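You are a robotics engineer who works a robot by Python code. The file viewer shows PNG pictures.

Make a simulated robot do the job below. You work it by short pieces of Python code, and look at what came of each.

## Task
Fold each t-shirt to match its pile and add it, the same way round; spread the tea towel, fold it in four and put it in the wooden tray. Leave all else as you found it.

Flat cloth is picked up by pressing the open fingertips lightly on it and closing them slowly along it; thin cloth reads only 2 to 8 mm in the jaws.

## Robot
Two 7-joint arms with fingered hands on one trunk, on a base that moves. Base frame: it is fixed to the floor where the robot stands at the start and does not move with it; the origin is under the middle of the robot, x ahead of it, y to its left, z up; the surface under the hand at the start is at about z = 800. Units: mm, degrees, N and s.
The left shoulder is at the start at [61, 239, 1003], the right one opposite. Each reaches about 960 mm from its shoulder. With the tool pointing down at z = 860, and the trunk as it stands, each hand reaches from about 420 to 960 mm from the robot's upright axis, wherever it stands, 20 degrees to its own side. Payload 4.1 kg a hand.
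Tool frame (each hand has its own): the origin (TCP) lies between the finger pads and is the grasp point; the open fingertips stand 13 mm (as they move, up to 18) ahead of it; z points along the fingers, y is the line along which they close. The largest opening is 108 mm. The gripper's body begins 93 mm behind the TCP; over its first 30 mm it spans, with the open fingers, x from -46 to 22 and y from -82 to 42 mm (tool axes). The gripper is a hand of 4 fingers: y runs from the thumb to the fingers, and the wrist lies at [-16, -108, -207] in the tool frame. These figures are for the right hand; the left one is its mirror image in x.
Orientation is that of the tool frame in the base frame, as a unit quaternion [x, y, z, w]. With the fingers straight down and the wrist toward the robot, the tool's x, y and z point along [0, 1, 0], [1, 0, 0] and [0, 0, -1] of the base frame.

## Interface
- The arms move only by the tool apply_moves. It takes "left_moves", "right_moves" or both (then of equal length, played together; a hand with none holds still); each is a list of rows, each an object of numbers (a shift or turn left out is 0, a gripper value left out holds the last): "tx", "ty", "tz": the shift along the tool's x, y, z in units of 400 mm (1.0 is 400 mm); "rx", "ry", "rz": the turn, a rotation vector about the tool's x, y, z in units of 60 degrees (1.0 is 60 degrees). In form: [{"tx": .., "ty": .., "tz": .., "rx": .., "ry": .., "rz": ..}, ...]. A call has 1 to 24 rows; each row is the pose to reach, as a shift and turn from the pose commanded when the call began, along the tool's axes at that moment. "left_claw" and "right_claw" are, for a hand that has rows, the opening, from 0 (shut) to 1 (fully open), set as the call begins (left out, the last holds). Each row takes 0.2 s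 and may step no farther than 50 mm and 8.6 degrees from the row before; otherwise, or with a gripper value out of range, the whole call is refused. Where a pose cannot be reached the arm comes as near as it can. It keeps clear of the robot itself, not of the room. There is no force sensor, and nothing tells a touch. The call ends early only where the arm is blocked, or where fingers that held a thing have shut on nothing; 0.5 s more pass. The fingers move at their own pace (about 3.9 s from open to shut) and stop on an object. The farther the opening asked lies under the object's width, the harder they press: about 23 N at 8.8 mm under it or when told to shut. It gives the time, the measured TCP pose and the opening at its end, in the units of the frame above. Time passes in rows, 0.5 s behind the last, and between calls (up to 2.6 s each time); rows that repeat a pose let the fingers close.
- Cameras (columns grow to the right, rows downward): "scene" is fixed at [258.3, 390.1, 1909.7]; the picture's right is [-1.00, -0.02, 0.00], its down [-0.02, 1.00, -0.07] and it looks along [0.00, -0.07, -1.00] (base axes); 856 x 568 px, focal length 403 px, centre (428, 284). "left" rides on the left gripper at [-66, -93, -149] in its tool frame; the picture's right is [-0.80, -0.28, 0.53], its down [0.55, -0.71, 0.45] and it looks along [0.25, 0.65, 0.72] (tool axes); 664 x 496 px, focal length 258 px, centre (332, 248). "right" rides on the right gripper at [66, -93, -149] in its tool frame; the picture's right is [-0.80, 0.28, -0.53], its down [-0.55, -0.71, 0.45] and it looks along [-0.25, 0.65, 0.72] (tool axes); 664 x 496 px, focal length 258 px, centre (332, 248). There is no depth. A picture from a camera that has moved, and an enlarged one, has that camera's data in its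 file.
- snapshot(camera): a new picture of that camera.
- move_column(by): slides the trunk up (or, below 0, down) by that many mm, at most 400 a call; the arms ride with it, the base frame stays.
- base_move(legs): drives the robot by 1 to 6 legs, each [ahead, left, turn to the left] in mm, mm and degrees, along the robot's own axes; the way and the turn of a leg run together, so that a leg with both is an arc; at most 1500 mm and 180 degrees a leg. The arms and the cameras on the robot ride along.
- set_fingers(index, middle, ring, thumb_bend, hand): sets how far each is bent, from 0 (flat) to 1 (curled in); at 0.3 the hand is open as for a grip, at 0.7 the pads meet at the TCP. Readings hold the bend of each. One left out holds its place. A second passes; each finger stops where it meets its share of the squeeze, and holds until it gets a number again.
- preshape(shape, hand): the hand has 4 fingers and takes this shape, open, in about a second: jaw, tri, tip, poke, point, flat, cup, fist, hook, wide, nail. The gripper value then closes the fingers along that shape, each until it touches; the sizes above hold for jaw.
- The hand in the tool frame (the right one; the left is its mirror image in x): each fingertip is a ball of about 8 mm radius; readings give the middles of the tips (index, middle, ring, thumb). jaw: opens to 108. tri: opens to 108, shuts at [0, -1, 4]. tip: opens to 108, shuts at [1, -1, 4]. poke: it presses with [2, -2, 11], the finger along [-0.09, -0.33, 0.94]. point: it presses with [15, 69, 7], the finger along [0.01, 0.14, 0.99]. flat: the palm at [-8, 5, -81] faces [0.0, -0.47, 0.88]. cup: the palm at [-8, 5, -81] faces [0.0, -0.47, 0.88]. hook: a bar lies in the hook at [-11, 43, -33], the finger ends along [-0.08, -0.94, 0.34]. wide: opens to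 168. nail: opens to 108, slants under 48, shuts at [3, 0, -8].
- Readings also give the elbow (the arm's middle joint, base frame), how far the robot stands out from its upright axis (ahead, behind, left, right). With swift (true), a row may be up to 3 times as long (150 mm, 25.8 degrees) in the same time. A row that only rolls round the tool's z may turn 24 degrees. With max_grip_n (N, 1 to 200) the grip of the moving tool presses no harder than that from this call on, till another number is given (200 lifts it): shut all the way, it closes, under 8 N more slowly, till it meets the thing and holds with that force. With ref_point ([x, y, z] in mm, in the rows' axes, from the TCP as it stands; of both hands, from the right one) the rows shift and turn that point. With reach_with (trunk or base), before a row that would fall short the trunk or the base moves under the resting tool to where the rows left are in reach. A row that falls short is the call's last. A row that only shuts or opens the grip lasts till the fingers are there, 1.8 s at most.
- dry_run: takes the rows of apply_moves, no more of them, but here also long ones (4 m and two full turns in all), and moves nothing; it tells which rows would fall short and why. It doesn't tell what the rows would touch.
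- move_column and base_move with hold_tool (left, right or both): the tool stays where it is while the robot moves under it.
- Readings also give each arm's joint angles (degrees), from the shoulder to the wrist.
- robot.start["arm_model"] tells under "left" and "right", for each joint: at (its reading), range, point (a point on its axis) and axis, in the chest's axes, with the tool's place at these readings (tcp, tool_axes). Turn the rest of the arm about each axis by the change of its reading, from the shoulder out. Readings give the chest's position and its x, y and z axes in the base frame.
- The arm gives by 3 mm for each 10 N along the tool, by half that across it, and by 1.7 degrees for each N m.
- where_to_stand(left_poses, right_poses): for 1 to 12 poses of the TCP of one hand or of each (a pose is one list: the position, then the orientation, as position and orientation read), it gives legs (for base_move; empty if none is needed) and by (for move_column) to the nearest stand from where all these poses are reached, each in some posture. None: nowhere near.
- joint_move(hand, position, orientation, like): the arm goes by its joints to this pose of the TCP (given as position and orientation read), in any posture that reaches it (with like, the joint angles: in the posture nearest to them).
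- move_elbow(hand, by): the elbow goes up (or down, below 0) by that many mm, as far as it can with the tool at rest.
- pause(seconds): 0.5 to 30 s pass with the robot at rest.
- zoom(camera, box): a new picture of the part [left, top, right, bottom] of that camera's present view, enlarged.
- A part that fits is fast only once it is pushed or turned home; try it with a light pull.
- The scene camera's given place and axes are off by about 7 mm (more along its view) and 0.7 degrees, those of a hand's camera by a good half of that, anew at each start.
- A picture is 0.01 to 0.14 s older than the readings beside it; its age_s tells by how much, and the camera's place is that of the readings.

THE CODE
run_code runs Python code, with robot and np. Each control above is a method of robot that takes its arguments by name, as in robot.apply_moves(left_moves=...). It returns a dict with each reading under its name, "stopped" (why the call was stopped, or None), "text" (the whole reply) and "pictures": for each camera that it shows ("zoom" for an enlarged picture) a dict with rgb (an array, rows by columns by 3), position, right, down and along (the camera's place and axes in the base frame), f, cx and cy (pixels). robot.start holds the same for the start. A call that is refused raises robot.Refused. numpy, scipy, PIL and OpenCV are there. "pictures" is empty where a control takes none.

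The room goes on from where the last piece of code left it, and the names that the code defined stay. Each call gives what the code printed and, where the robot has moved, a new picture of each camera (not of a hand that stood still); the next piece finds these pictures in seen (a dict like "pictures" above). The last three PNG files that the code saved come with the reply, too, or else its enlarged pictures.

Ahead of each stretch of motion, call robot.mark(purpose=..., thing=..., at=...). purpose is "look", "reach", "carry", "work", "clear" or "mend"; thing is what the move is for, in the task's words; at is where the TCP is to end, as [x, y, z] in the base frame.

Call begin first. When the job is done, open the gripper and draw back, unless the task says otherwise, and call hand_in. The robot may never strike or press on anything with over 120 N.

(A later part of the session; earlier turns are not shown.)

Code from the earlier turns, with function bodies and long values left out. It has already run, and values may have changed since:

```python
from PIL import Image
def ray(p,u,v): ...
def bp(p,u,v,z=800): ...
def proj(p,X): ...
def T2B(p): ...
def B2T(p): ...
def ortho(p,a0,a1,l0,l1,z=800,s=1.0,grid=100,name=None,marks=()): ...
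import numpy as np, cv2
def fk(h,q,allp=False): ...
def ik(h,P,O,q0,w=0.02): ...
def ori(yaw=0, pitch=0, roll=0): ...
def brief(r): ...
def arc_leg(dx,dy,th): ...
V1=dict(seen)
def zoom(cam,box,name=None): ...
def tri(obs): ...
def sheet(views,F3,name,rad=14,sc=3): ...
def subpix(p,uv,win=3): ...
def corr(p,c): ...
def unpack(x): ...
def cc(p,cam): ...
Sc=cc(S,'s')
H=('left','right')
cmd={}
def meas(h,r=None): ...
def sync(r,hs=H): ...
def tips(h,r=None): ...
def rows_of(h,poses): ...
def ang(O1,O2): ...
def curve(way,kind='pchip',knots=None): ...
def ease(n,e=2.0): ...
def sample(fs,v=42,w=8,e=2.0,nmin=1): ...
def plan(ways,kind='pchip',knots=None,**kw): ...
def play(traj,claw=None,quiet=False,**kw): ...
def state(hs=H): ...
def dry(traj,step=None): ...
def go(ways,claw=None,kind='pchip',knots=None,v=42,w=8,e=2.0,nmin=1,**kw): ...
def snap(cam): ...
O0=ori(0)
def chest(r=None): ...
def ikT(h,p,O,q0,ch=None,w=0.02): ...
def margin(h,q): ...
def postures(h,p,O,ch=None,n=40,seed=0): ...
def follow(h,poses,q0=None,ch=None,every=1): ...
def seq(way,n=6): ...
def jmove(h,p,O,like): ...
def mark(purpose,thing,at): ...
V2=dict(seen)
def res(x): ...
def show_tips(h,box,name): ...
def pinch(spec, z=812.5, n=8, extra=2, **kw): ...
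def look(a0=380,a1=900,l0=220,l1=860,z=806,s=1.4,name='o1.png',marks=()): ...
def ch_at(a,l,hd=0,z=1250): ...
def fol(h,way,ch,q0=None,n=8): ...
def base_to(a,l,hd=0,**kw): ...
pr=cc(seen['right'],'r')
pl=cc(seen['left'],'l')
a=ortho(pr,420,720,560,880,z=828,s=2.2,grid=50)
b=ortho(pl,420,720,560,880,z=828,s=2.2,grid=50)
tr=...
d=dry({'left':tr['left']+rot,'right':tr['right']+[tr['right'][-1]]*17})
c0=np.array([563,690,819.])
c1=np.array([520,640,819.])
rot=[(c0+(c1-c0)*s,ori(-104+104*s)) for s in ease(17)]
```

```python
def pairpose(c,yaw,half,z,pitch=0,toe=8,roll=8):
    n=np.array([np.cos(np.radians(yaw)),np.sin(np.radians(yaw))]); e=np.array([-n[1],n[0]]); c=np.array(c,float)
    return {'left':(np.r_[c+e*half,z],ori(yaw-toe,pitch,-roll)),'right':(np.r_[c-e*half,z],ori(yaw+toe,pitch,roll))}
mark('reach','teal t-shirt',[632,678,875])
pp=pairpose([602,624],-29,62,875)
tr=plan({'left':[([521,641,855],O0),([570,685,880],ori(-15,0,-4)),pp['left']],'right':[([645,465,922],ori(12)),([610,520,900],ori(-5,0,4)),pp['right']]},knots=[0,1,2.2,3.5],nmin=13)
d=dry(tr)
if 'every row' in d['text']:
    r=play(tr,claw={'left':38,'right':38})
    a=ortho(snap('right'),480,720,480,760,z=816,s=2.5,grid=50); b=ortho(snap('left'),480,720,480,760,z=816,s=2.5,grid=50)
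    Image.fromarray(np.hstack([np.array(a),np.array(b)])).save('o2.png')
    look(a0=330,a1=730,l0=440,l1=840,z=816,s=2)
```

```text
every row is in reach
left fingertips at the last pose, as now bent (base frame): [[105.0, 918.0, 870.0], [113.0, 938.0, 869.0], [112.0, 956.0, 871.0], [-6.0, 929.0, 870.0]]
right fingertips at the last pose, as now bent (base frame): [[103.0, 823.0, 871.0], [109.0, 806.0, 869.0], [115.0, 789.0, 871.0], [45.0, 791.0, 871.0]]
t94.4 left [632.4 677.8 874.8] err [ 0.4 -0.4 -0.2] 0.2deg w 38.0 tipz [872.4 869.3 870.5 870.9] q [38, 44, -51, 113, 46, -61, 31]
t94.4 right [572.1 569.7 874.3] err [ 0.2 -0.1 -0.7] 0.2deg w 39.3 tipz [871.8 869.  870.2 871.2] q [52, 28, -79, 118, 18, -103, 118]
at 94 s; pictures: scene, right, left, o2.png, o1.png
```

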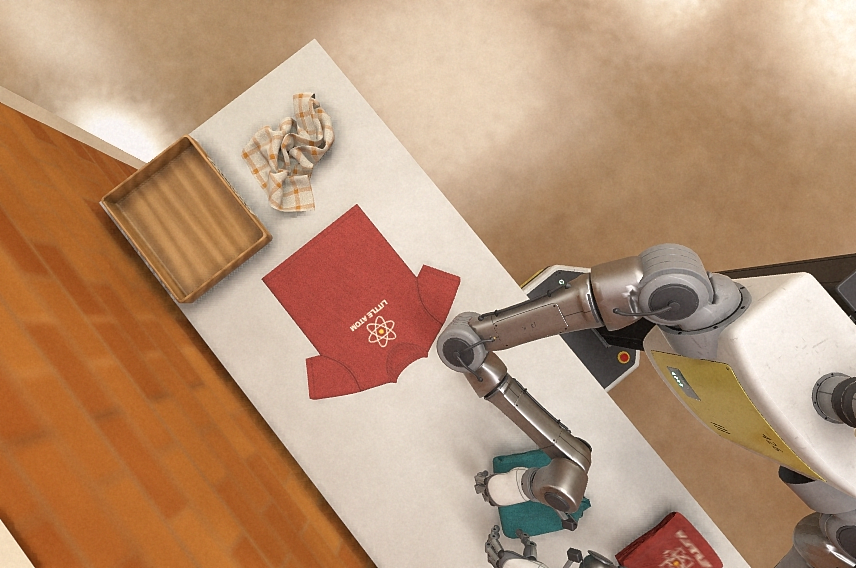

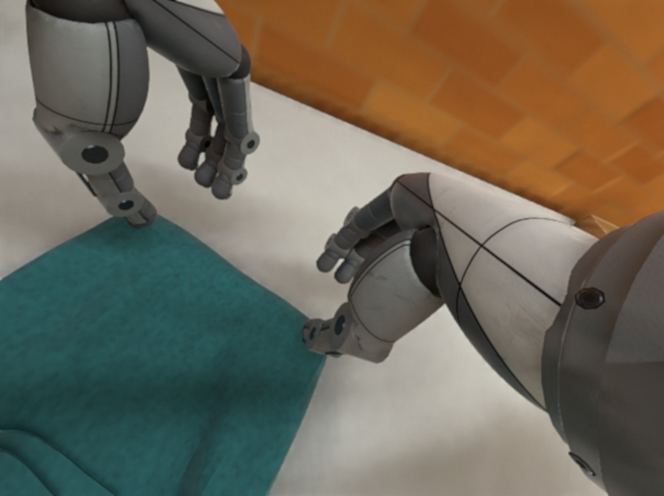

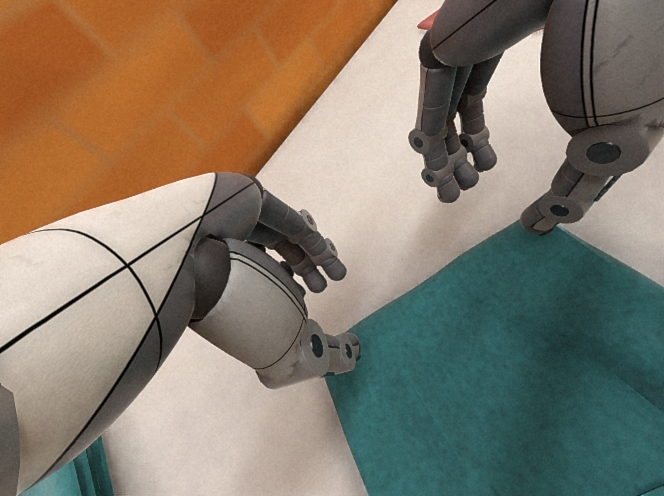

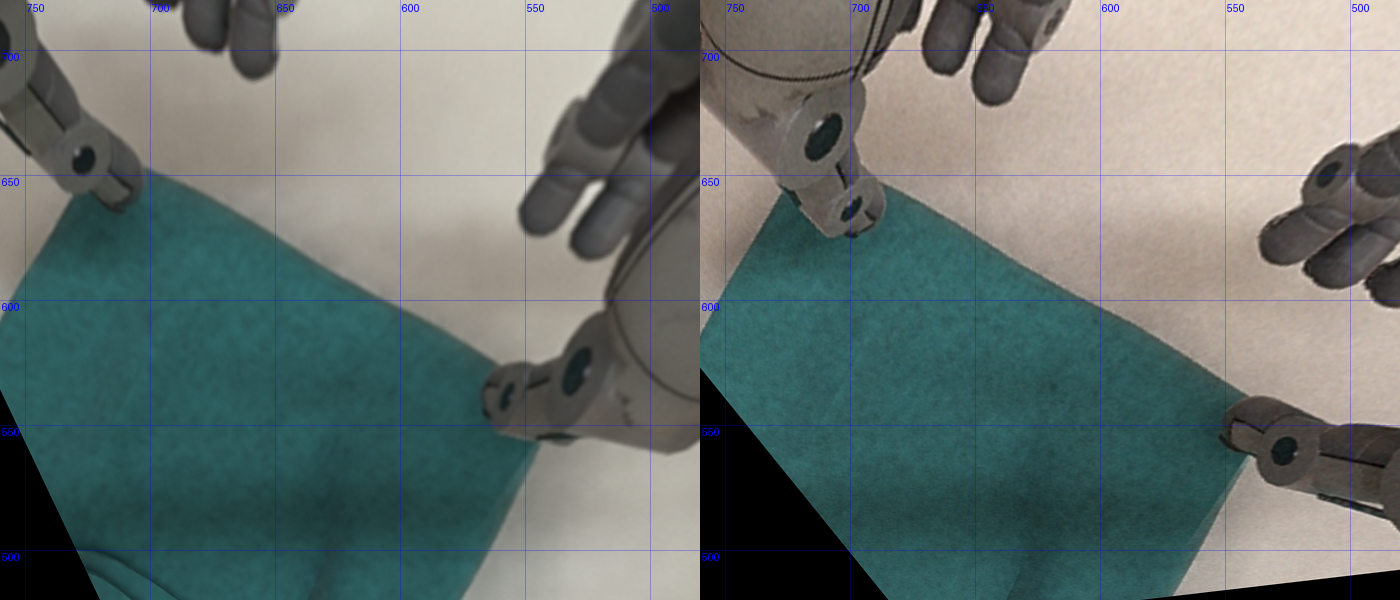

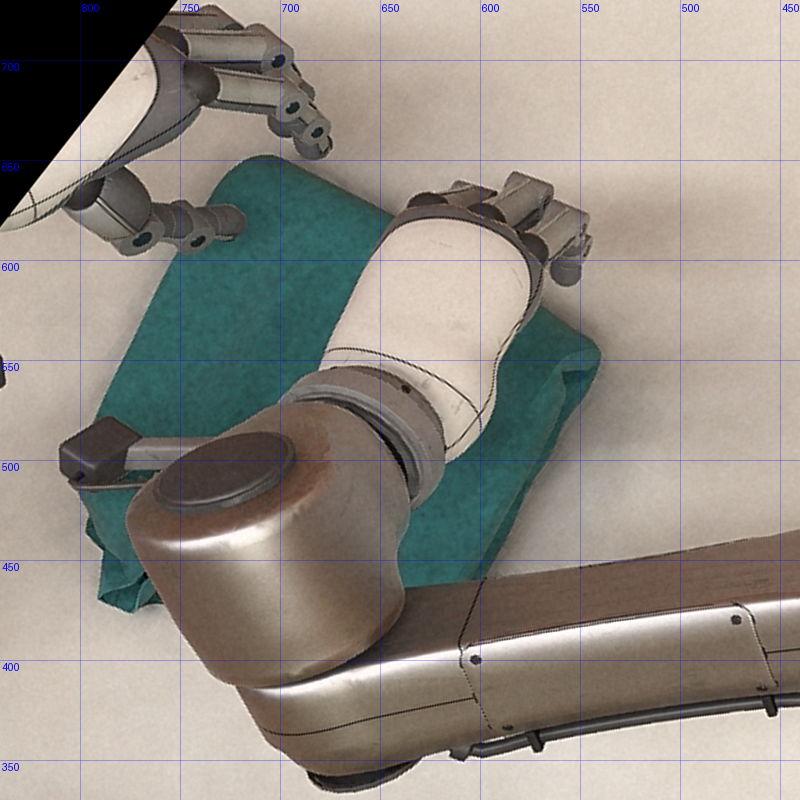

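```python
mark('reach','teal t-shirt',[631,681,815])
p1=pairpose([601,629.5],-30,60,840,pitch=-4); p2=pairpose([601,629.5],-30,60,815.5,pitch=-4)
go({h:[p1[h],p2[h]] for h in H},v=14)
for h in H: print(tips(h).round(1).tolist())
zoom('left',[240,140,620,420],'z1.png')
mark('carry','teal t-shirt',[620,690,815])
r=pinch({h:tuple(-15*cmd[h][1][:2,1]) for h in H},z=815.5,n=6,extra=4)
for h in H: print(r[h+'_fingertips'],tips(h).round(1).tolist())
zoom('left',[240,140,620,420],'z2.png'); zoom('right',[50,140,430,420],'z3.png');
```

```text
t96.1 left [631.5 680.7 818. ] err [ 0.5 -0.8  2.5] 0.3deg w 38.5 tipz [813.7 810.6 811.8 816.6] q [37, 41, -54, 106, 47, -58, 27]
t96.1 right [571.8 577.5 816.7] err [ 0.8 -0.   1.2] 0.3deg w 39.3 tipz [812.2 809.4 810.4 815.6] q [49, 26, -81, 111, 18, -96, 118]
[[647.4, 656.8, 813.7], [659.0, 671.5, 810.6], [668.7, 685.5, 811.8], [610.9, 699.7, 816.6]]
[[599.4, 575.1, 812.2], [592.9, 559.4, 809.4], [586.6, 541.8, 810.4], [545.5, 586.4, 815.6]]
t98.6 left [619.7 688.8 818.5] err [ 0.5 -1.9  3. ] 0.3deg w 0.0 tipz [814.3 811.7 814.  816.9] q [36, 42, -54, 108, 46, -58, 27]
t98.6 right [558.5 583.1 818.1] err [ 1.4 -0.   2.6] 0.3deg w 0.0 tipz [814.1 811.4 812.8 815. ] q [48, 25, -81, 112, 17, -97, 119]
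[[-6.5, 5.0, 4.9], [11.4, 6.6, 4.8], [26.5, 1.4, 0.6], [0.1, -11.0, 2.4]] [[619.0, 680.3, 814.3], [631.1, 693.3, 811.7], [636.8, 708.7, 814.0], [610.8, 695.5, 816.9]]
[[8.6, 3.2, 5.1], [-10.4, 6.0, 4.8], [-27.8, 1.8, 1.2], [-0.1, -14.4, 4.2]] [[564.6, 590.6, 814.1], [560.0, 572.2, 811.4], [549.6, 557.2, 812.8], [545.1, 589.1, 815.0]]
at 99 s; pictures: scene, right, left, z1.png, z2.png, z3.png
```

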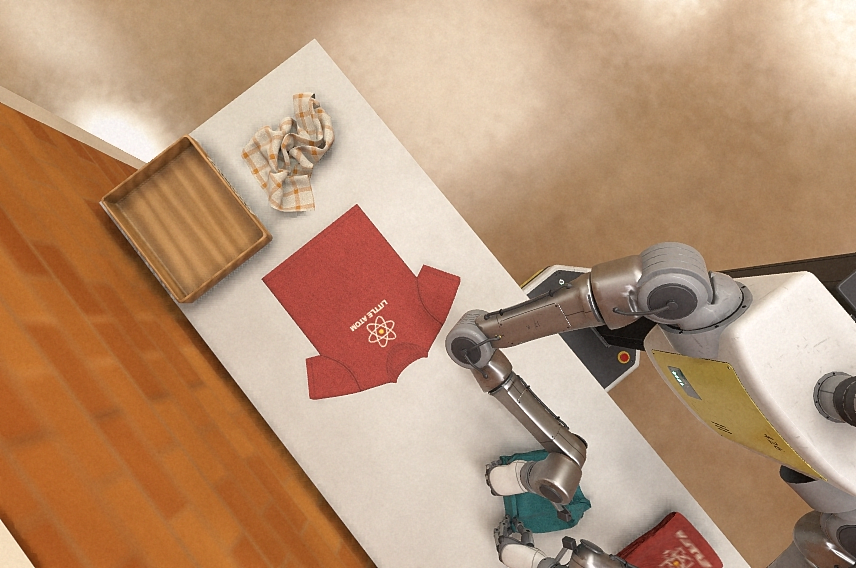

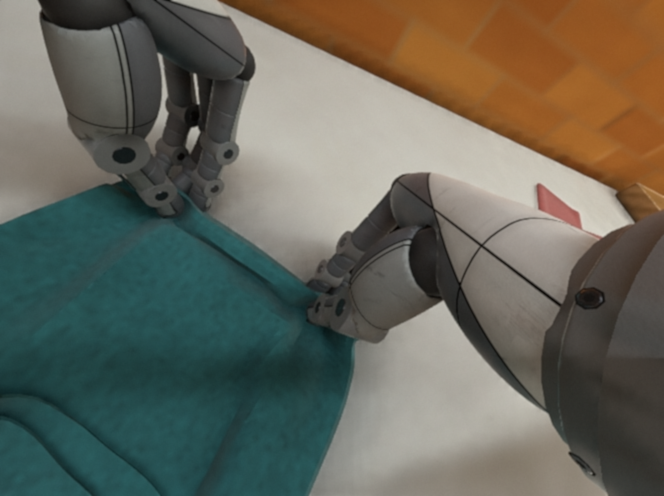

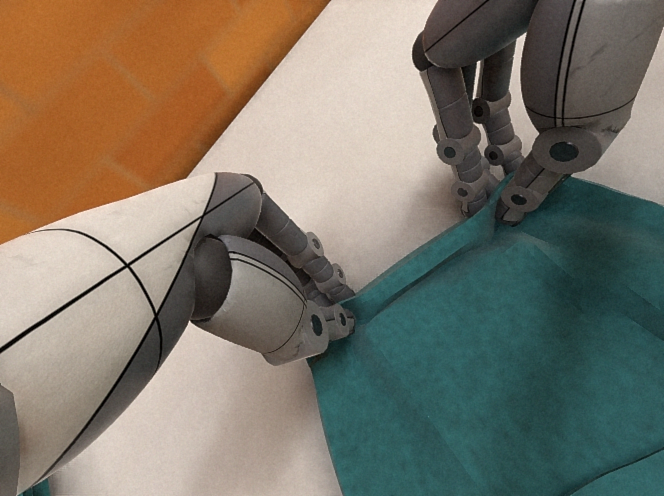

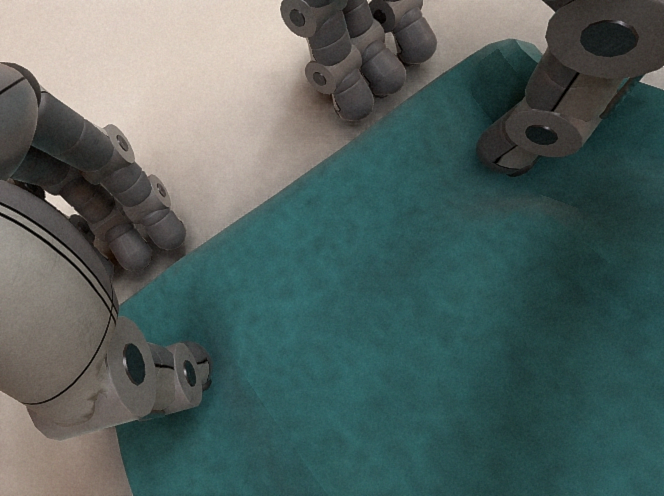

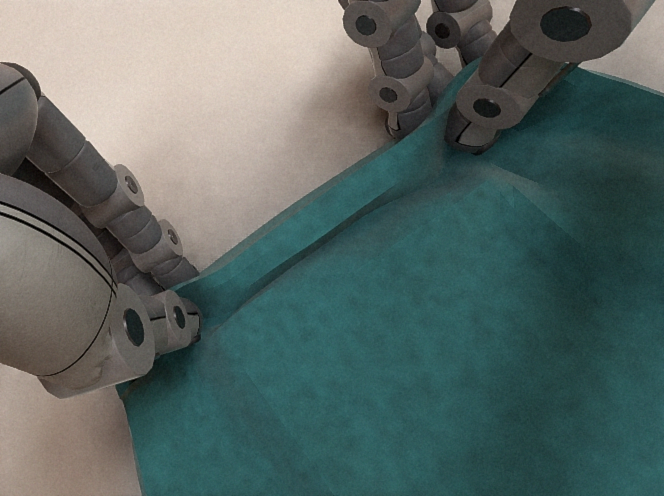

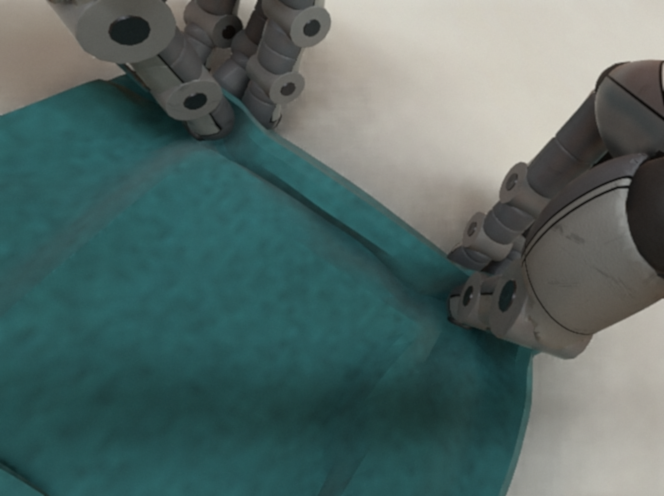

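```python
mark('carry','teal t-shirt',[580,720,1110])
ws=[pairpose([580,641],-30,61.5,870,pitch=-3),pairpose([555,655],-26,62,960,pitch=-2),pairpose([560,660],-12,62,1060,pitch=0),pairpose([580,660],0,62,1110,pitch=0)]
tr=plan({h:[w[h] for w in ws] for h in H},v=30); d=dry(tr)
if 'every row' in d['text']:
    r=play(tr)
    for h in H: print(r[h+'_fingertips'])
    zoom('left',[240,140,660,495],'z2.png'); zoom('right',[0,140,430,495],'z3.png');
```

```text
every row is in reach
left fingertips at the last pose, as now bent (base frame): [[-8.0, 922.0, 1105.0], [-17.0, 938.0, 1103.0], [-30.0, 949.0, 1105.0], [-25.0, 919.0, 1107.0]]
right fingertips at the last pose, as now bent (base frame): [[59.0, 839.0, 1106.0], [74.0, 830.0, 1103.0], [84.0, 814.0, 1105.0], [53.0, 821.0, 1106.0]]
t101.6 left [ 580.4  721.7 1109.7] err [ 0.4 -0.3 -0.3] 0.2deg w 0.0 tipz [1105.1 1103.7 1105.4 1105.9] q [53, 55, -38, 139, 55, -94, 74]
t101.6 right [ 581.1  598.4 1110. ] err [1.1 0.4 0. ] 0.1deg w 0.0 tipz [1107.6 1102.8 1105.  1105.5] q [82, 42, -69, 131, 53, -89, 100]
[[-8.8, 3.6, 5.9], [9.5, 5.5, 4.7], [26.5, 1.4, 0.6], [-0.2, -10.5, 3.9]]
[[9.7, 1.6, 3.8], [-9.7, 6.3, 5.9], [-27.8, 1.8, 1.2], [0.4, -13.2, 4.6]]
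at 102 s; pictures: scene, right, left, z2.png, z3.png
```

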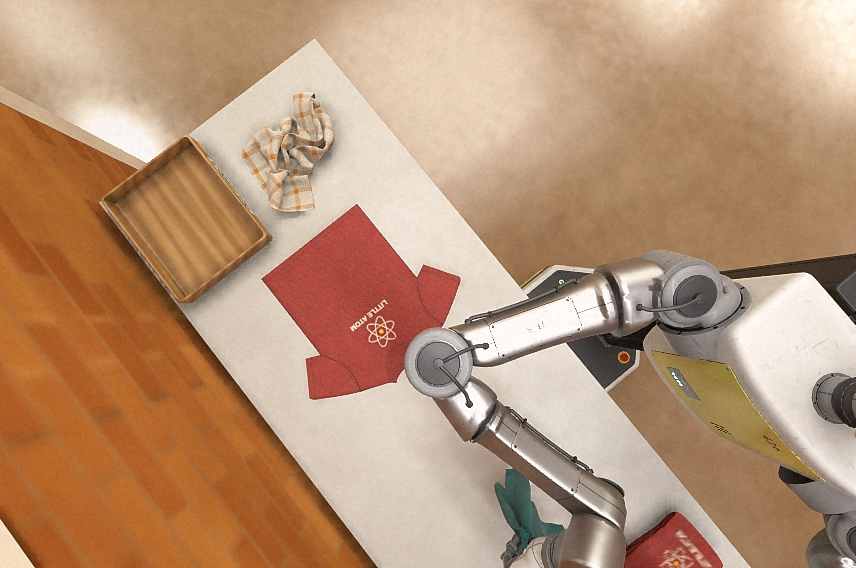

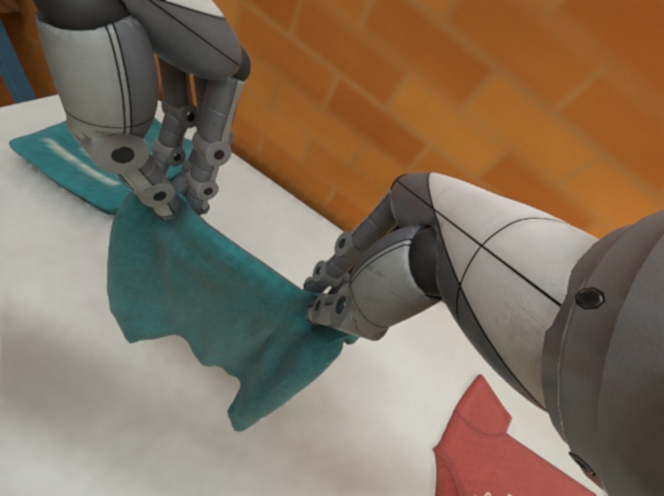

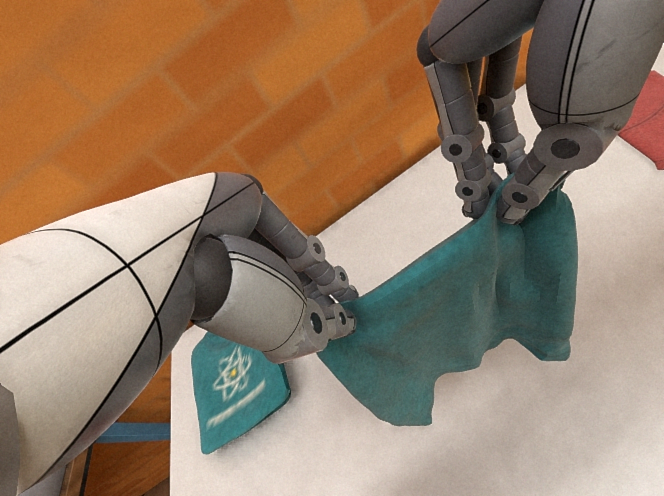

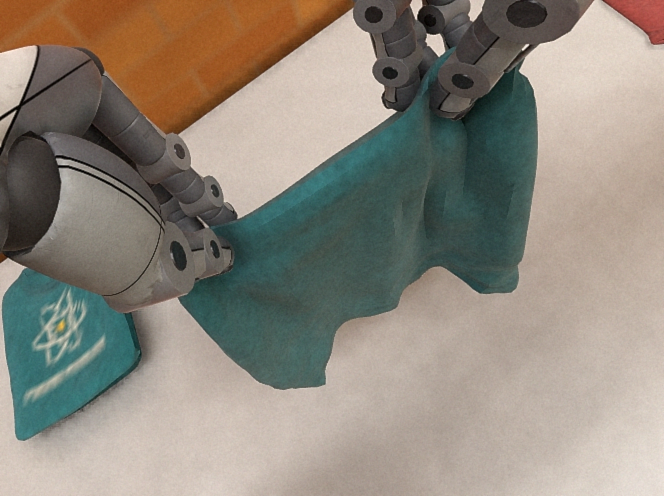

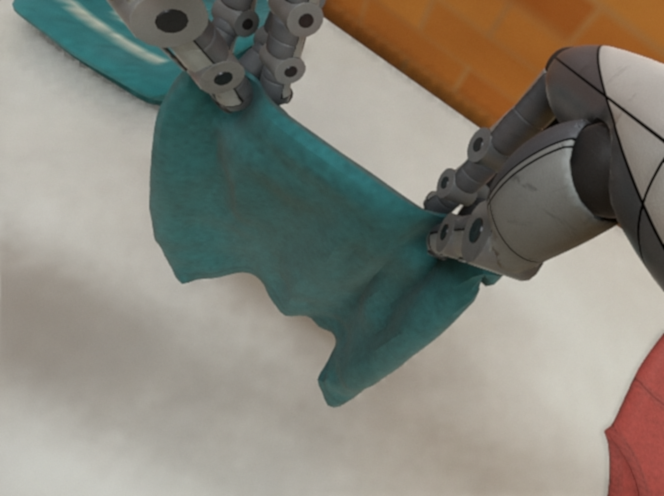

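```python
zs=cc(zoom('scene',[470,450,600,560],'z1.png'),'s')
pl=cc(seen['left'],'l');pr=cc(seen['right'],'r')
print('hem L corner',tri([(pl,431,424),(pr,130,342)]))
print('hem R corner',tri([(pl,569,359),(pr,240,431)]))
print('mid',tri([(pl,483,356),(pr,203,364)]))
zl3=cc(zoom('left',[170,310,310,465],'z2.png'),'l')
ortho(zl3,620,940,880,1180,z=830,s=2.5,grid=50,name='o1.png');
```

```text
hem L corner (array([514.4, 733. , 899. ]), array([0.6, 0.6]))
hem R corner (array([500.7, 570.1, 881. ]), array([1.7, 1.7]))
mid (array([530.4, 648.9, 953.9]), array([2.8, 2.8]))
at 104 s; pictures: z1.png, z2.png, o1.png
```

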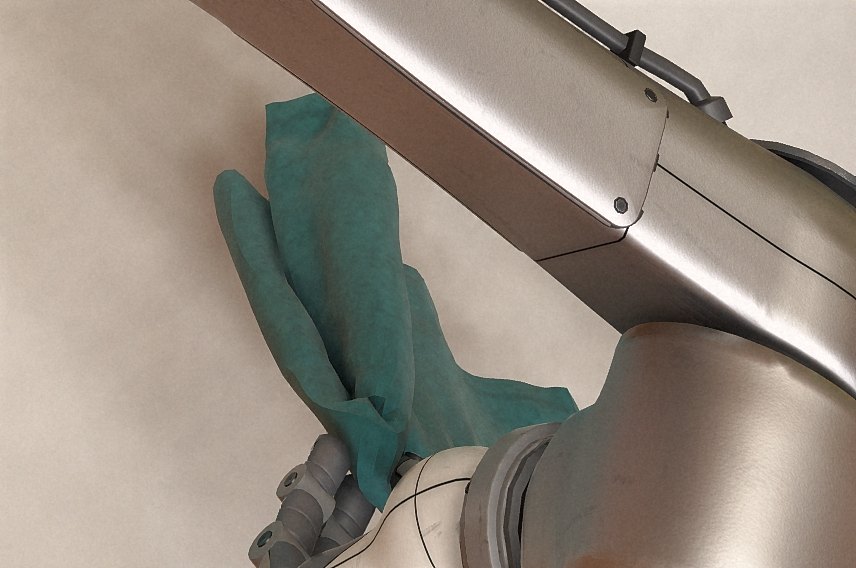

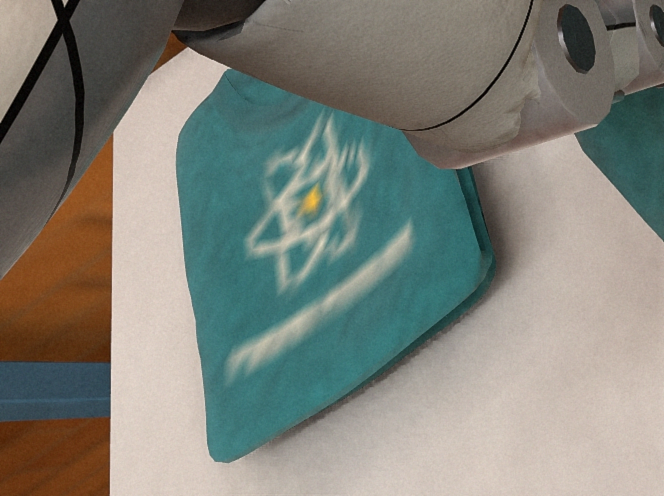

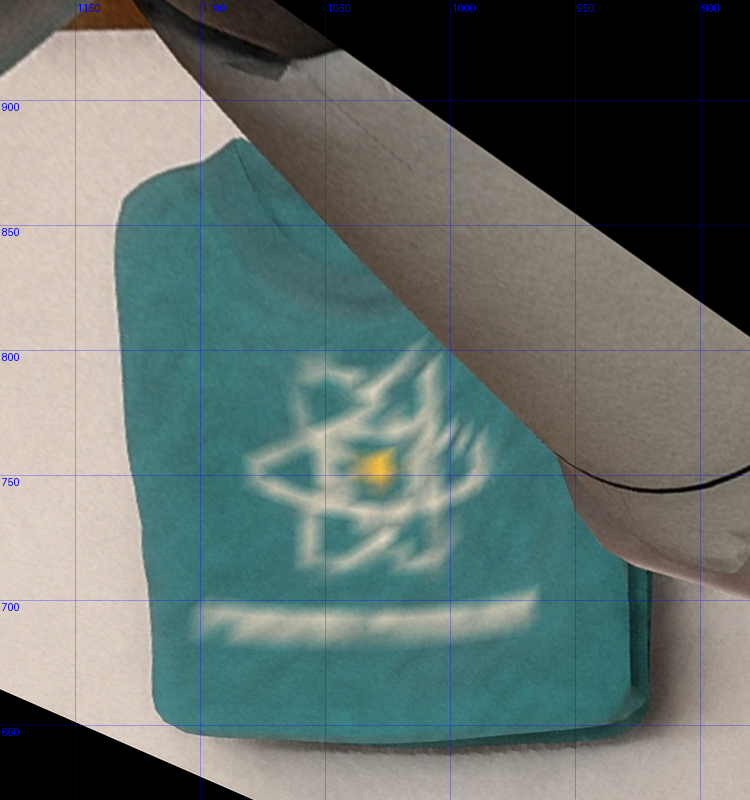

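```python
for z in (150,200,250,300,350):
    print(z,(B2T(bp(Sc,623,356.5,z))-B2T(bp(Sc,636,335,z))).round(), [B2T(bp(Sc,u,v,z)).round()[:2].tolist() for u,v in ((566,244),(521,281),(520,287),(597,377),(613,376),(650,343),(612,249))])
print('hem R in scene zoom',proj(zs,T2B([500.7,570.1,881])))
for z in (870,885,900): print(z,B2T(bp(zs,228,172,z)).round(),B2T(bp(zs,268,103,z)).round())
# wall: warp two hand views onto candidate planes and compare
def wallimg(p,a):
    ll,zz=np.meshgrid(np.arange(900,300,-2.),np.arange(1000,830,-2.)); Pw=T2B(np.stack([np.full_like(ll,a),ll,zz],-1)); uv=proj(p,Pw).astype(np.float32)
    im=cv2.remap(p['rgb'],uv[...,0]-.5,uv[...,1]-.5,cv2.INTER_LINEAR).astype(float)
    m=(im[...,0]>1.45*im[...,1])&(im[...,2]<0.6*im[...,1]+20)&(im[...,0]>60); m=cv2.erode(m.astype(np.uint8),np.ones((9,9)))>0
    g=np.log(im[...,1]+5); mm=m.astype(float); bl=lambda x,s: cv2.GaussianBlur(x*mm,(0,0),s)/(cv2.GaussianBlur(mm,(0,0),s)+1e-6)
    return bl(g,2)-bl(g,15),m
for a in range(970,1130,15):
    out=[]
    for p,q in ((pl,cc(V1['right'],'r')),(pl,cc(V2['left'],'l')),(pr,cc(V1['left'],'l'))):
        g1,m1=wallimg(p,a);g2,m2=wallimg(q,a);m=m1&m2; out.append(round(float(np.corrcoef(g1[m],g2[m])[0,1]),2) if m.sum()>200 else None)
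    print(a,out)
ortho(cc(V1['left'],'l'),-100,1100,900,1900,z=750,s=0.7,name='o1.png');
```

```text
150 [103.  36.   0.] [[-203.0, 273.0], [54.0, 277.0], [74.0, 295.0], [58.0, 798.0], [2.0, 837.0], [-213.0, 828.0], [-346.0, 414.0]]
200 [100.  35.   0.] [[-184.0, 269.0], [66.0, 273.0], [85.0, 291.0], [69.0, 779.0], [14.0, 817.0], [-195.0, 808.0], [-324.0, 406.0]]
250 [97. 34.  0.] [[-165.0, 265.0], [77.0, 269.0], [96.0, 286.0], [80.0, 760.0], [27.0, 797.0], [-176.0, 788.0], [-301.0, 398.0]]
300 [94. 33.  0.] [[-147.0, 261.0], [88.0, 265.0], [106.0, 281.0], [92.0, 741.0], [40.0, 777.0], [-157.0, 768.0], [-278.0, 390.0]]
350 [91. 32.  0.] [[-128.0, 257.0], [99.0, 261.0], [117.0, 277.0], [103.0, 723.0], [53.0, 757.0], [-138.0, 749.0], [-256.0, 382.0]]
hem R in scene zoom [362.12078262  73.37578177]
870 [581. 571. 870.] [546. 558. 870.]
885 [579. 565. 885.] [544. 552. 885.]
900 [577. 558. 900.] [543. 545. 900.]
970 [0.84, 0.7, 0.76]
985 [0.87, 0.88, 0.87]
1000 [0.85, 0.8, 0.81]
1015 [0.8, 0.56, 0.72]
1030 [0.71, 0.3, 0.69]
1045 [0.67, 0.04, 0.68]
1060 [0.69, -0.09, 0.75]
1075 [0.63, -0.09, 0.79]
1090 [0.5, -0.06, 0.77]
1105 [0.36, -0.03, 0.72]
1120 [0.26, -0.02, 0.67]
at 104 s; pictures: o1.png
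```

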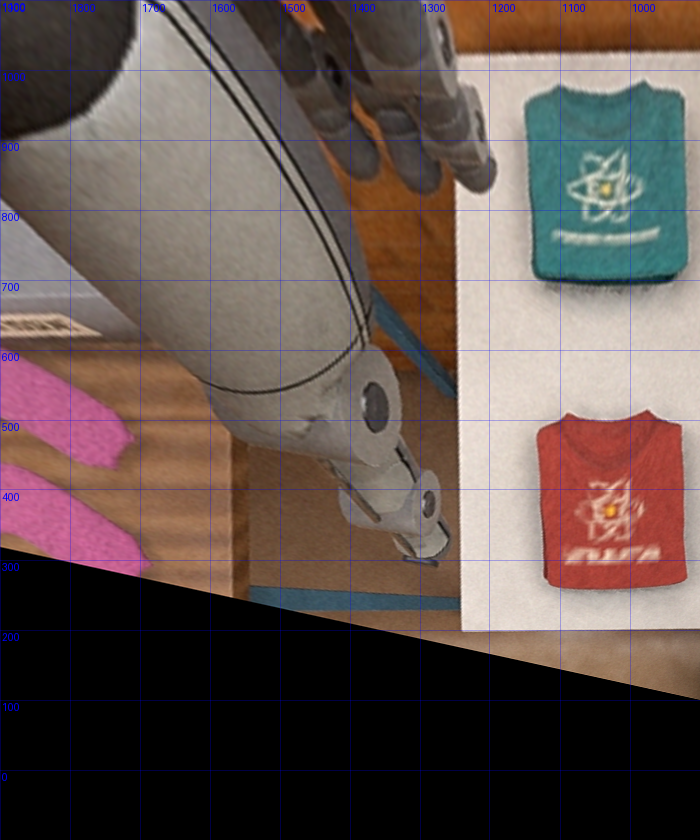

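```python
mark('carry','teal t-shirt',[915,1092,1115])
base_to(40,1000)
ws=[pairpose([720,1060],1,62,1118,pitch=14),pairpose([918,1034],2.5,62,1115,pitch=32)]
tr=plan({h:[w[h] for w in ws] for h in H},v=30,e=3)
lay=[pairpose([875-222*np.sin(np.radians(t)),1032-10*max(0,t)/90],2.5,62,838+222*np.cos(np.radians(t)),pitch=32) for t in (-10,0,20,40,60,84)]
d=dry({h:tr[h]+[w[h] for w in lay] for h in H})
if 'every row' in d['text']:
    r=play(tr)
    zoom('left',[240,140,660,495],'z2.png'); zoom('right',[0,140,430,495],'z3.png');
```

```text
t 111.1 stopped stopped in leg 1: the robot was blocked (the scanner: something stands in the base's way); the commanded pose is now the measured one base [-564.3, 737.0, 40.6] T [ 38.2 927.4] chest z 1248.9
  left [ 589.1 1083.6 1109.3] w 0.0 q [52.6, 55.4, -38.0, 139.3, 54.9, -94.4, 74.0] elb [ 382. 1432. 1160.]
  right [ 590.5  960.3 1109.9] w 0.0 q [81.7, 42.0, -69.5, 130.8, 53.1, -89.1, 99.9] elb [ 493.  560. 1268.]
every row is in reach
left fingertips at the last pose, as now bent (base frame): [[-184.0, 1245.0, 860.0], [-191.0, 1262.0, 858.0], [-206.0, 1274.0, 858.0], [-199.0, 1245.0, 852.0]]
right fingertips at the last pose, as now bent (base frame): [[-117.0, 1167.0, 860.0], [-98.0, 1159.0, 858.0], [-87.0, 1143.0, 858.0], [-117.0, 1152.0, 851.0]]
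t115.2 left [ 915.7 1095.9 1114.6] err [ 0.4 -0.  -0.4] 0.0deg w 0.0 tipz [1114.3 1111.6 1111.7 1106. ] q [57, 36, -41, 84, 21, -48, 52]
t115.2 right [ 920.1  972.2 1114.9] err [-0.6  0.1 -0.1] 0.2deg w 0.0 tipz [1113.7 1112.1 1111.6 1105.8] q [78, 29, -75, 74, 18, -44, 84]
at 115 s; pictures: scene, right, left, z2.png, z3.png
```

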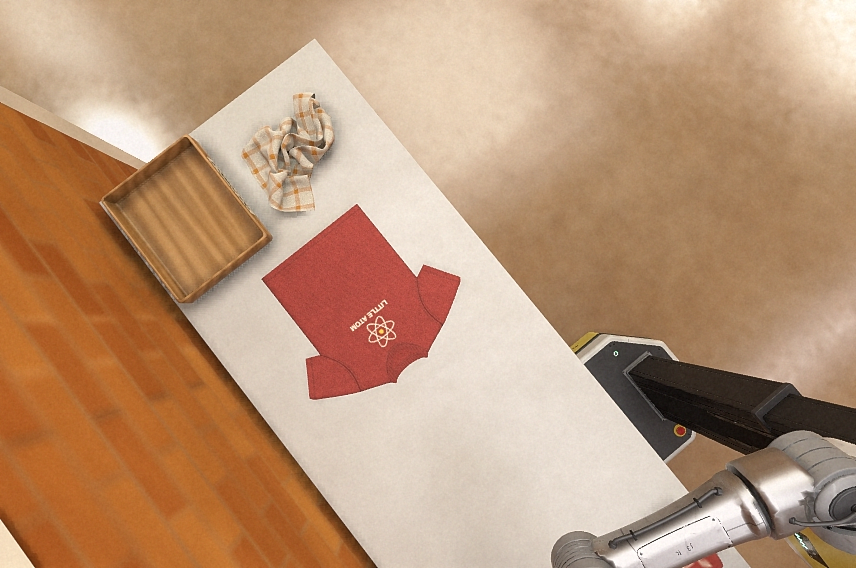

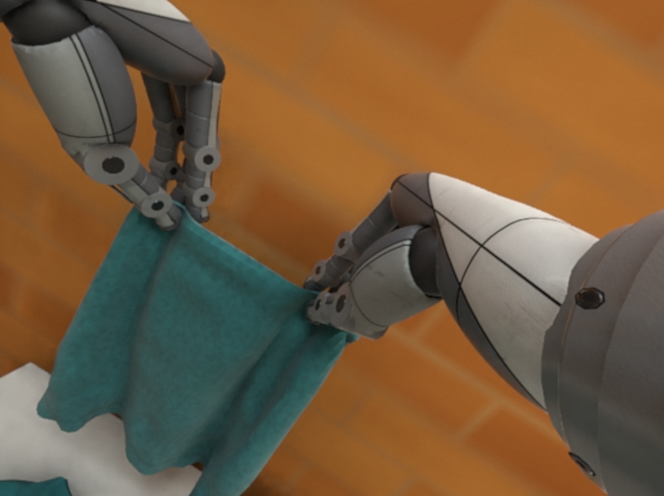

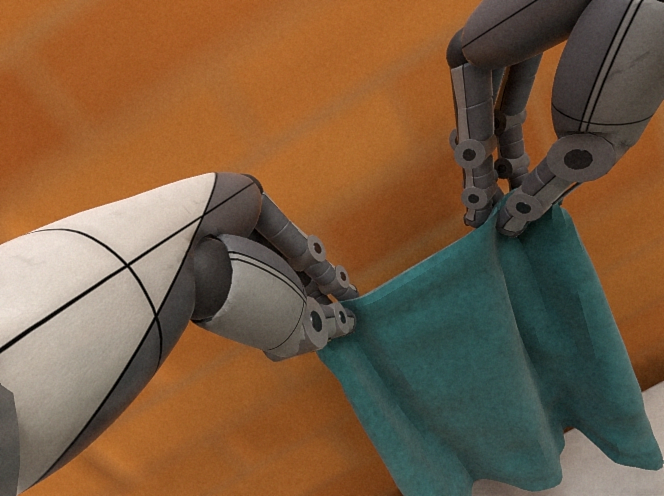

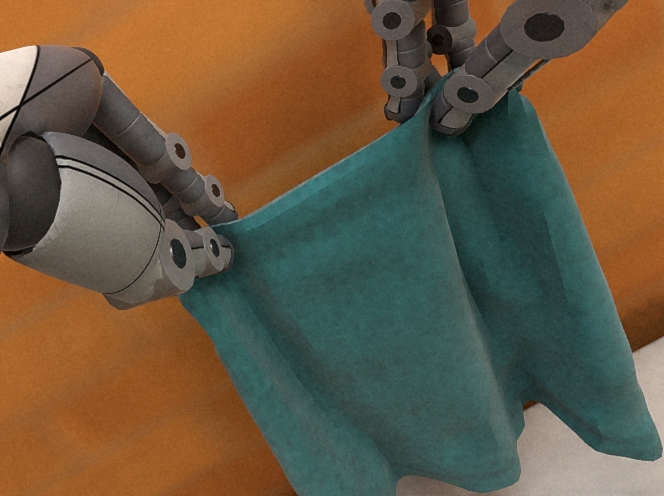

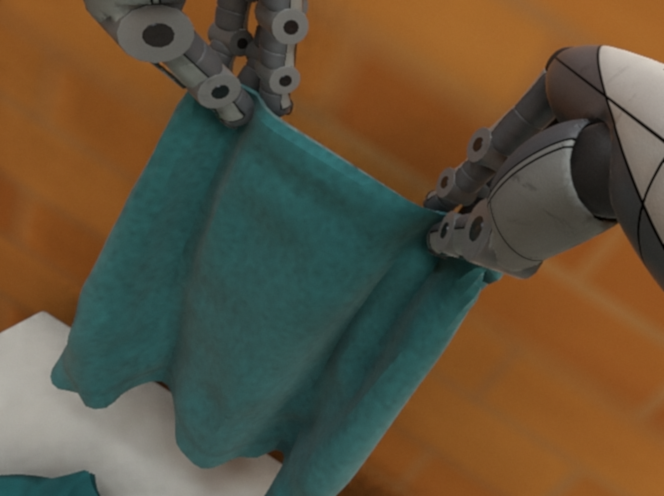

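```python
pl=cc(seen['left'],'l');pr=cc(seen['right'],'r')
print('notch',tri([(pl,478,480),(pr,115,413)]))
print('bulge',tri([(pl,548,489),(pr,145,474)]))
print('notch2',tri([(pl,572,429),(pr,195,463)]))
def on_sphere(p,u,v,c,rad):
    o=B2T(p['position']); d=B2T(ray(p,u,v)); d/=np.linalg.norm(d); b=d@(o-c); t=-b+np.sqrt(b*b-((o-c)@(o-c)-rad*rad)); return (o+t*d).round()
print('R corner',on_sphere(pl,662,465,cmd['right'][0],243),'L corner',on_sphere(pr,70,432,cmd['left'][0],222),on_sphere(pr,37,412,cmd['left'][0],222))
print('pile neck',B2T(bp(pr,62,477,832)).round(),'table corner',B2T(bp(pr,29,362,802)).round())
```

```text
notch (array([ 911.1, 1077.1,  897.3]), array([0.6, 0.6]))
bulge (array([ 913.9, 1025.1,  836.9]), array([0.7, 0.7]))
notch2 (array([906.7, 987.5, 909.7]), array([0.5, 0.5]))
R corner [881. 949. 876.] L corner [ 884. 1091.  895.] [ 882. 1123.  897.]
pile neck [ 884. 1084.  832.] table corner [ 956. 1228.  802.]
at 115 s; pictures: none, as the robot has not moved
```

```python
mark('carry','teal t-shirt',[655,1085,858])
pts=[(920,1060,32),(882,1046,32),(830,1018,33),(780,979,35),(720,921,37),(680,881,39),(659,858,40)]
ws=[pairpose([a,1022+(a-657)*0.042],2.5,62,z,pitch=p) for a,z,p in pts]
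tr=plan({h:[w[h] for w in ws] for h in H},v=22,e=2); d=dry(tr)
for h in H: follow(h,tr[h],every=30)
if 'every row' in d['text']:
    r=play(tr)
    for h in H: print(B2T(r[h+'_elbow']).round())
    zoom('left',[240,60,660,380],'z2.png'); zoom('right',[0,60,430,380],'z3.png');
```

```text
every row is in reach
left fingertips at the last pose, as now bent (base frame): [[-180.0, 1247.0, 858.0], [-188.0, 1267.0, 856.0], [-202.0, 1277.0, 855.0], [-194.0, 1248.0, 848.0]]
right fingertips at the last pose, as now bent (base frame): [[-113.0, 1170.0, 857.0], [-94.0, 1162.0, 856.0], [-83.0, 1146.0, 855.0], [-111.0, 1156.0, 847.0]]
0 [ 916. 1096. 1105.] [56, 36, -41, 83, 20, -47, 52] err 0 elb [ 444. 1323. 1111.]
21 [ 656. 1084.  858.] [4, 25, -35, 106, -35, -30, 66] err 0 elb [ 161. 1314.  898.]
0 [ 921.  972. 1105.] [77, 28, -75, 72, 16, -42, 85] err 0 elb [ 511.  635. 1204.]
21 [662. 960. 858.] [40, 30, -82, 97, -40, -62, 108] err 0 elb [381. 557. 995.]
t120.9 left [ 655.5 1083.2  860.6] err [-0.7 -0.9  2.6] 0.4deg w 0.0 tipz [860.9 858.9 858.1 851. ] q [5, 26, -36, 106, -36, -31, 68]
t120.9 right [660.7 959.5 860.7] err [-1.  -0.6  2.7] 0.3deg w 0.0 tipz [859.9 859.2 857.9 848.9] q [40, 30, -82, 98, -40, -62, 108]
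[ 162. 1320.  901.]
[375. 556. 995.]
at 121 s; pictures: scene, right, left, z2.png, z3.png
```

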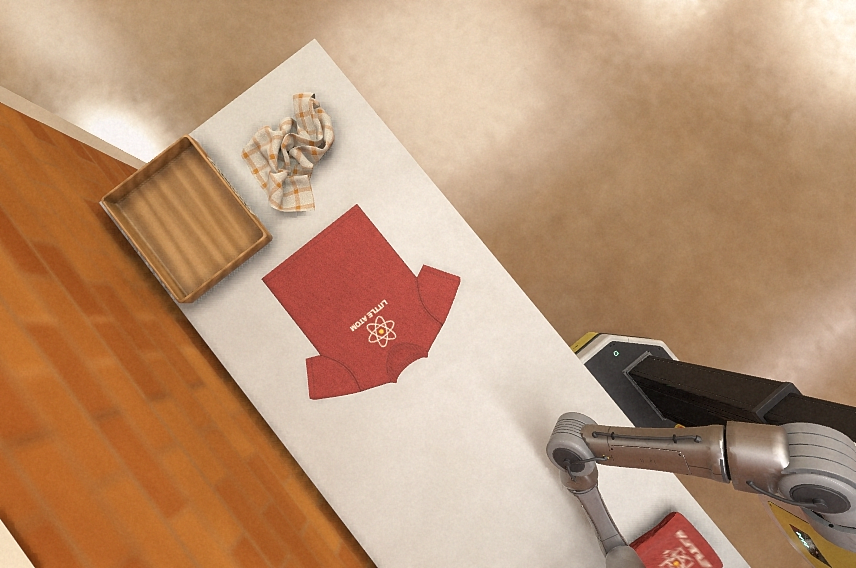

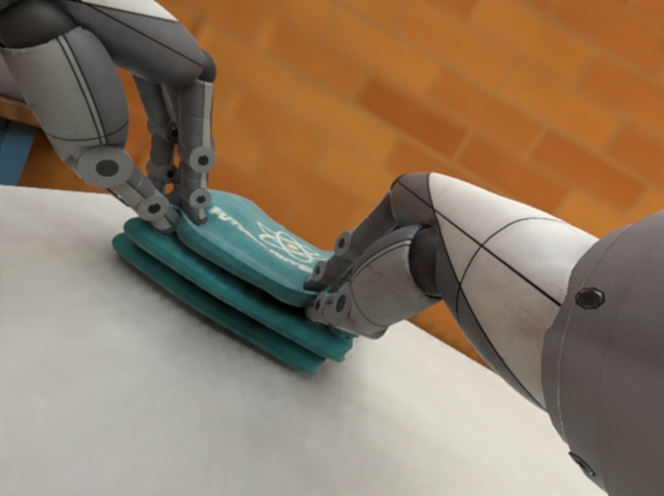

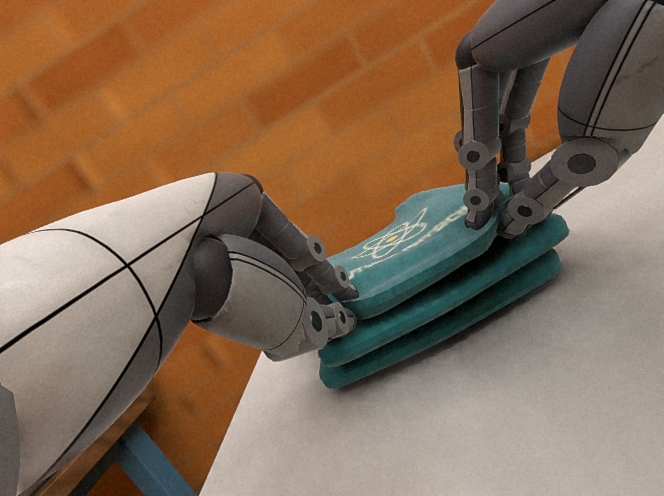

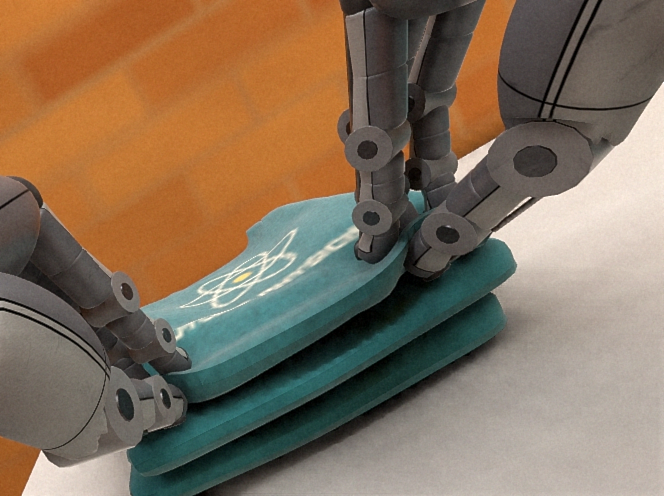

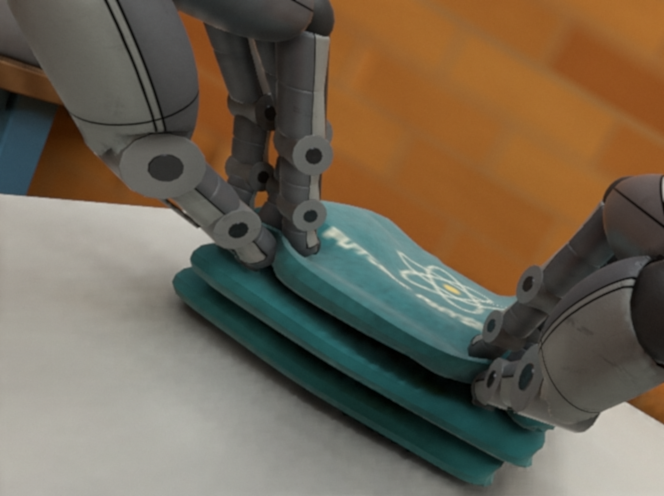

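```python
zl=cc(zoom('left',[240,60,660,380]),'l'); zr=cc(zoom('right',[0,60,430,380]),'r')
print('dot',tri([(zl,243,278),(zr,451,289)]))
print('pile front R corner',tri([(zl,516,266),(zr,535,455)]),'L',tri([(zl,131,462),(zr,192,262)]))
print('neck R',B2T(bp(zl,247,234,855)).round(),B2T(bp(zl,247,234,845)).round())
for h in H: print(tips(h).round().tolist())
```

```text
dot (array([ 752.4, 1014.8,  857.6]), array([0.7, 0.7]))
pile front R corner (array([662.3, 924.2, 825.9]), array([3.6, 3.6])) L (array([ 654.7, 1112.8,  829.8]), array([3.2, 3.2]))
neck R [928. 960. 855.] [995. 945. 845.]
[[660.0, 1072.0, 861.0], [666.0, 1092.0, 859.0], [663.0, 1109.0, 858.0], [649.0, 1082.0, 851.0]]
[[662.0, 970.0, 860.0], [672.0, 953.0, 859.0], [670.0, 933.0, 858.0], [654.0, 959.0, 849.0]]
at 121 s; pictures: 169_zoom.png, 170_zoom.png
```

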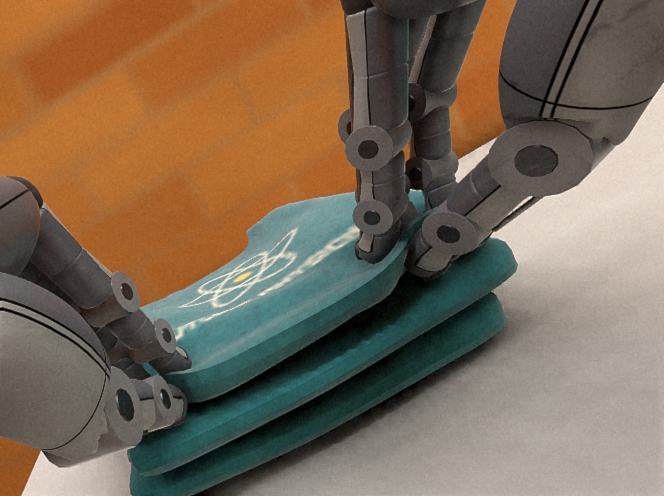

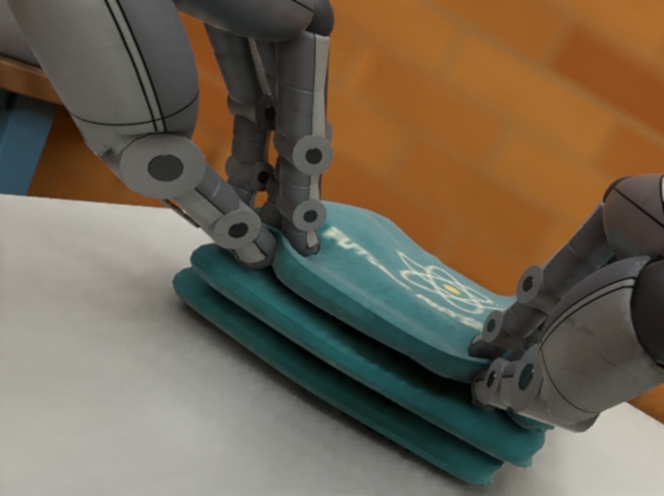

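```python
mark('clear','teal t-shirt',[600,1130,1010])
pre={h:[(cmd[h][0]+np.array([-1.0*k,0,2+2.2*k]),cmd[h][1]) for k in (1,2,3,4)] for h in H}
sv=dict(cmd)
for h in H: cmd[h]=pre[h][-1]
ws=[pairpose([630,1021],2.5,62,888,pitch=38),pairpose([610,1015],1,75,940,pitch=22),pairpose([620,1000],0,110,1010,pitch=0,toe=0,roll=0)]
t=plan({h:[w[h] for w in ws] for h in H},v=30,e=3); cmd.update(sv)
tr={h:pre[h]+t[h] for h in H}; d=dry(tr)
for h in H: follow(h,tr[h],every=4)
if 'every row' in d['text']:
    r=play(tr,claw={'left':36,'right':36})
    a=ortho(snap('right'),600,940,880,1180,z=852,s=2.3,grid=50); b=ortho(snap('left'),600,940,880,1180,z=852,s=2.3,grid=50)
    Image.fromarray(np.hstack([np.array(a),np.array(b)])).save('o2.png')
```

```text
every row is in reach
left fingertips at the last pose, as now bent (base frame): [[-225.0, 1244.0, 1005.0], [-237.0, 1262.0, 1004.0], [-250.0, 1272.0, 1009.0], [-242.0, 1242.0, 1006.0]]
right fingertips at the last pose, as now bent (base frame): [[-99.0, 1089.0, 1006.0], [-83.0, 1076.0, 1004.0], [-75.0, 1059.0, 1009.0], [-104.0, 1072.0, 1006.0]]
0 [ 655. 1084.  862.] [5, 26, -36, 106, -35, -31, 68] err 0 elb [ 164. 1321.  903.]
4 [ 647. 1084.  872.] [5, 28, -37, 109, -33, -34, 67] err 0 elb [ 162. 1329.  906.]
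8 [ 609. 1089.  934.] [15, 40, -42, 129, -4, -63, 60] err 0 elb [ 225. 1395.  964.]
12 [ 618. 1108. 1005.] [37, 41, -38, 131, 28, -101, 61] err 0 elb [ 351. 1378. 1035.]
13 [ 620. 1110. 1010.] [39, 40, -37, 130, 30, -103, 61] err 0 elb [ 359. 1375. 1041.]
0 [661. 960. 862.] [40, 30, -82, 97, -39, -62, 107] err 0 elb [377. 557. 996.]
4 [652. 960. 872.] [40, 31, -82, 100, -38, -63, 105] err 0 elb [377. 554. 998.]
8 [611. 941. 938.] [47, 35, -77, 122, -7, -79, 92] err 0 elb [ 407.  536. 1043.]
12 [ 618.  894. 1005.] [58, 36, -63, 126, 31, -101, 87] err 0 elb [ 456.  551. 1112.]
13 [ 620.  890. 1010.] [59, 36, -62, 125, 34, -103, 87] err 0 elb [ 459.  552. 1118.]
t125.0 left [ 619.7 1109.4 1010.4] err [-0.3 -0.6  0.4] 0.2deg w 37.4 tipz [1005.8 1006.  1010.1 1007.8] q [39, 40, -38, 131, 30, -104, 62]
t125.0 right [ 619.7  889.8 1009.5] err [-0.3 -0.2 -0.5] 0.3deg w 35.9 tipz [1006.  1005.5 1008.8 1006. ] q [58, 36, -61, 126, 34, -104, 86]
at 125 s; pictures: scene, right, left, o2.png
```

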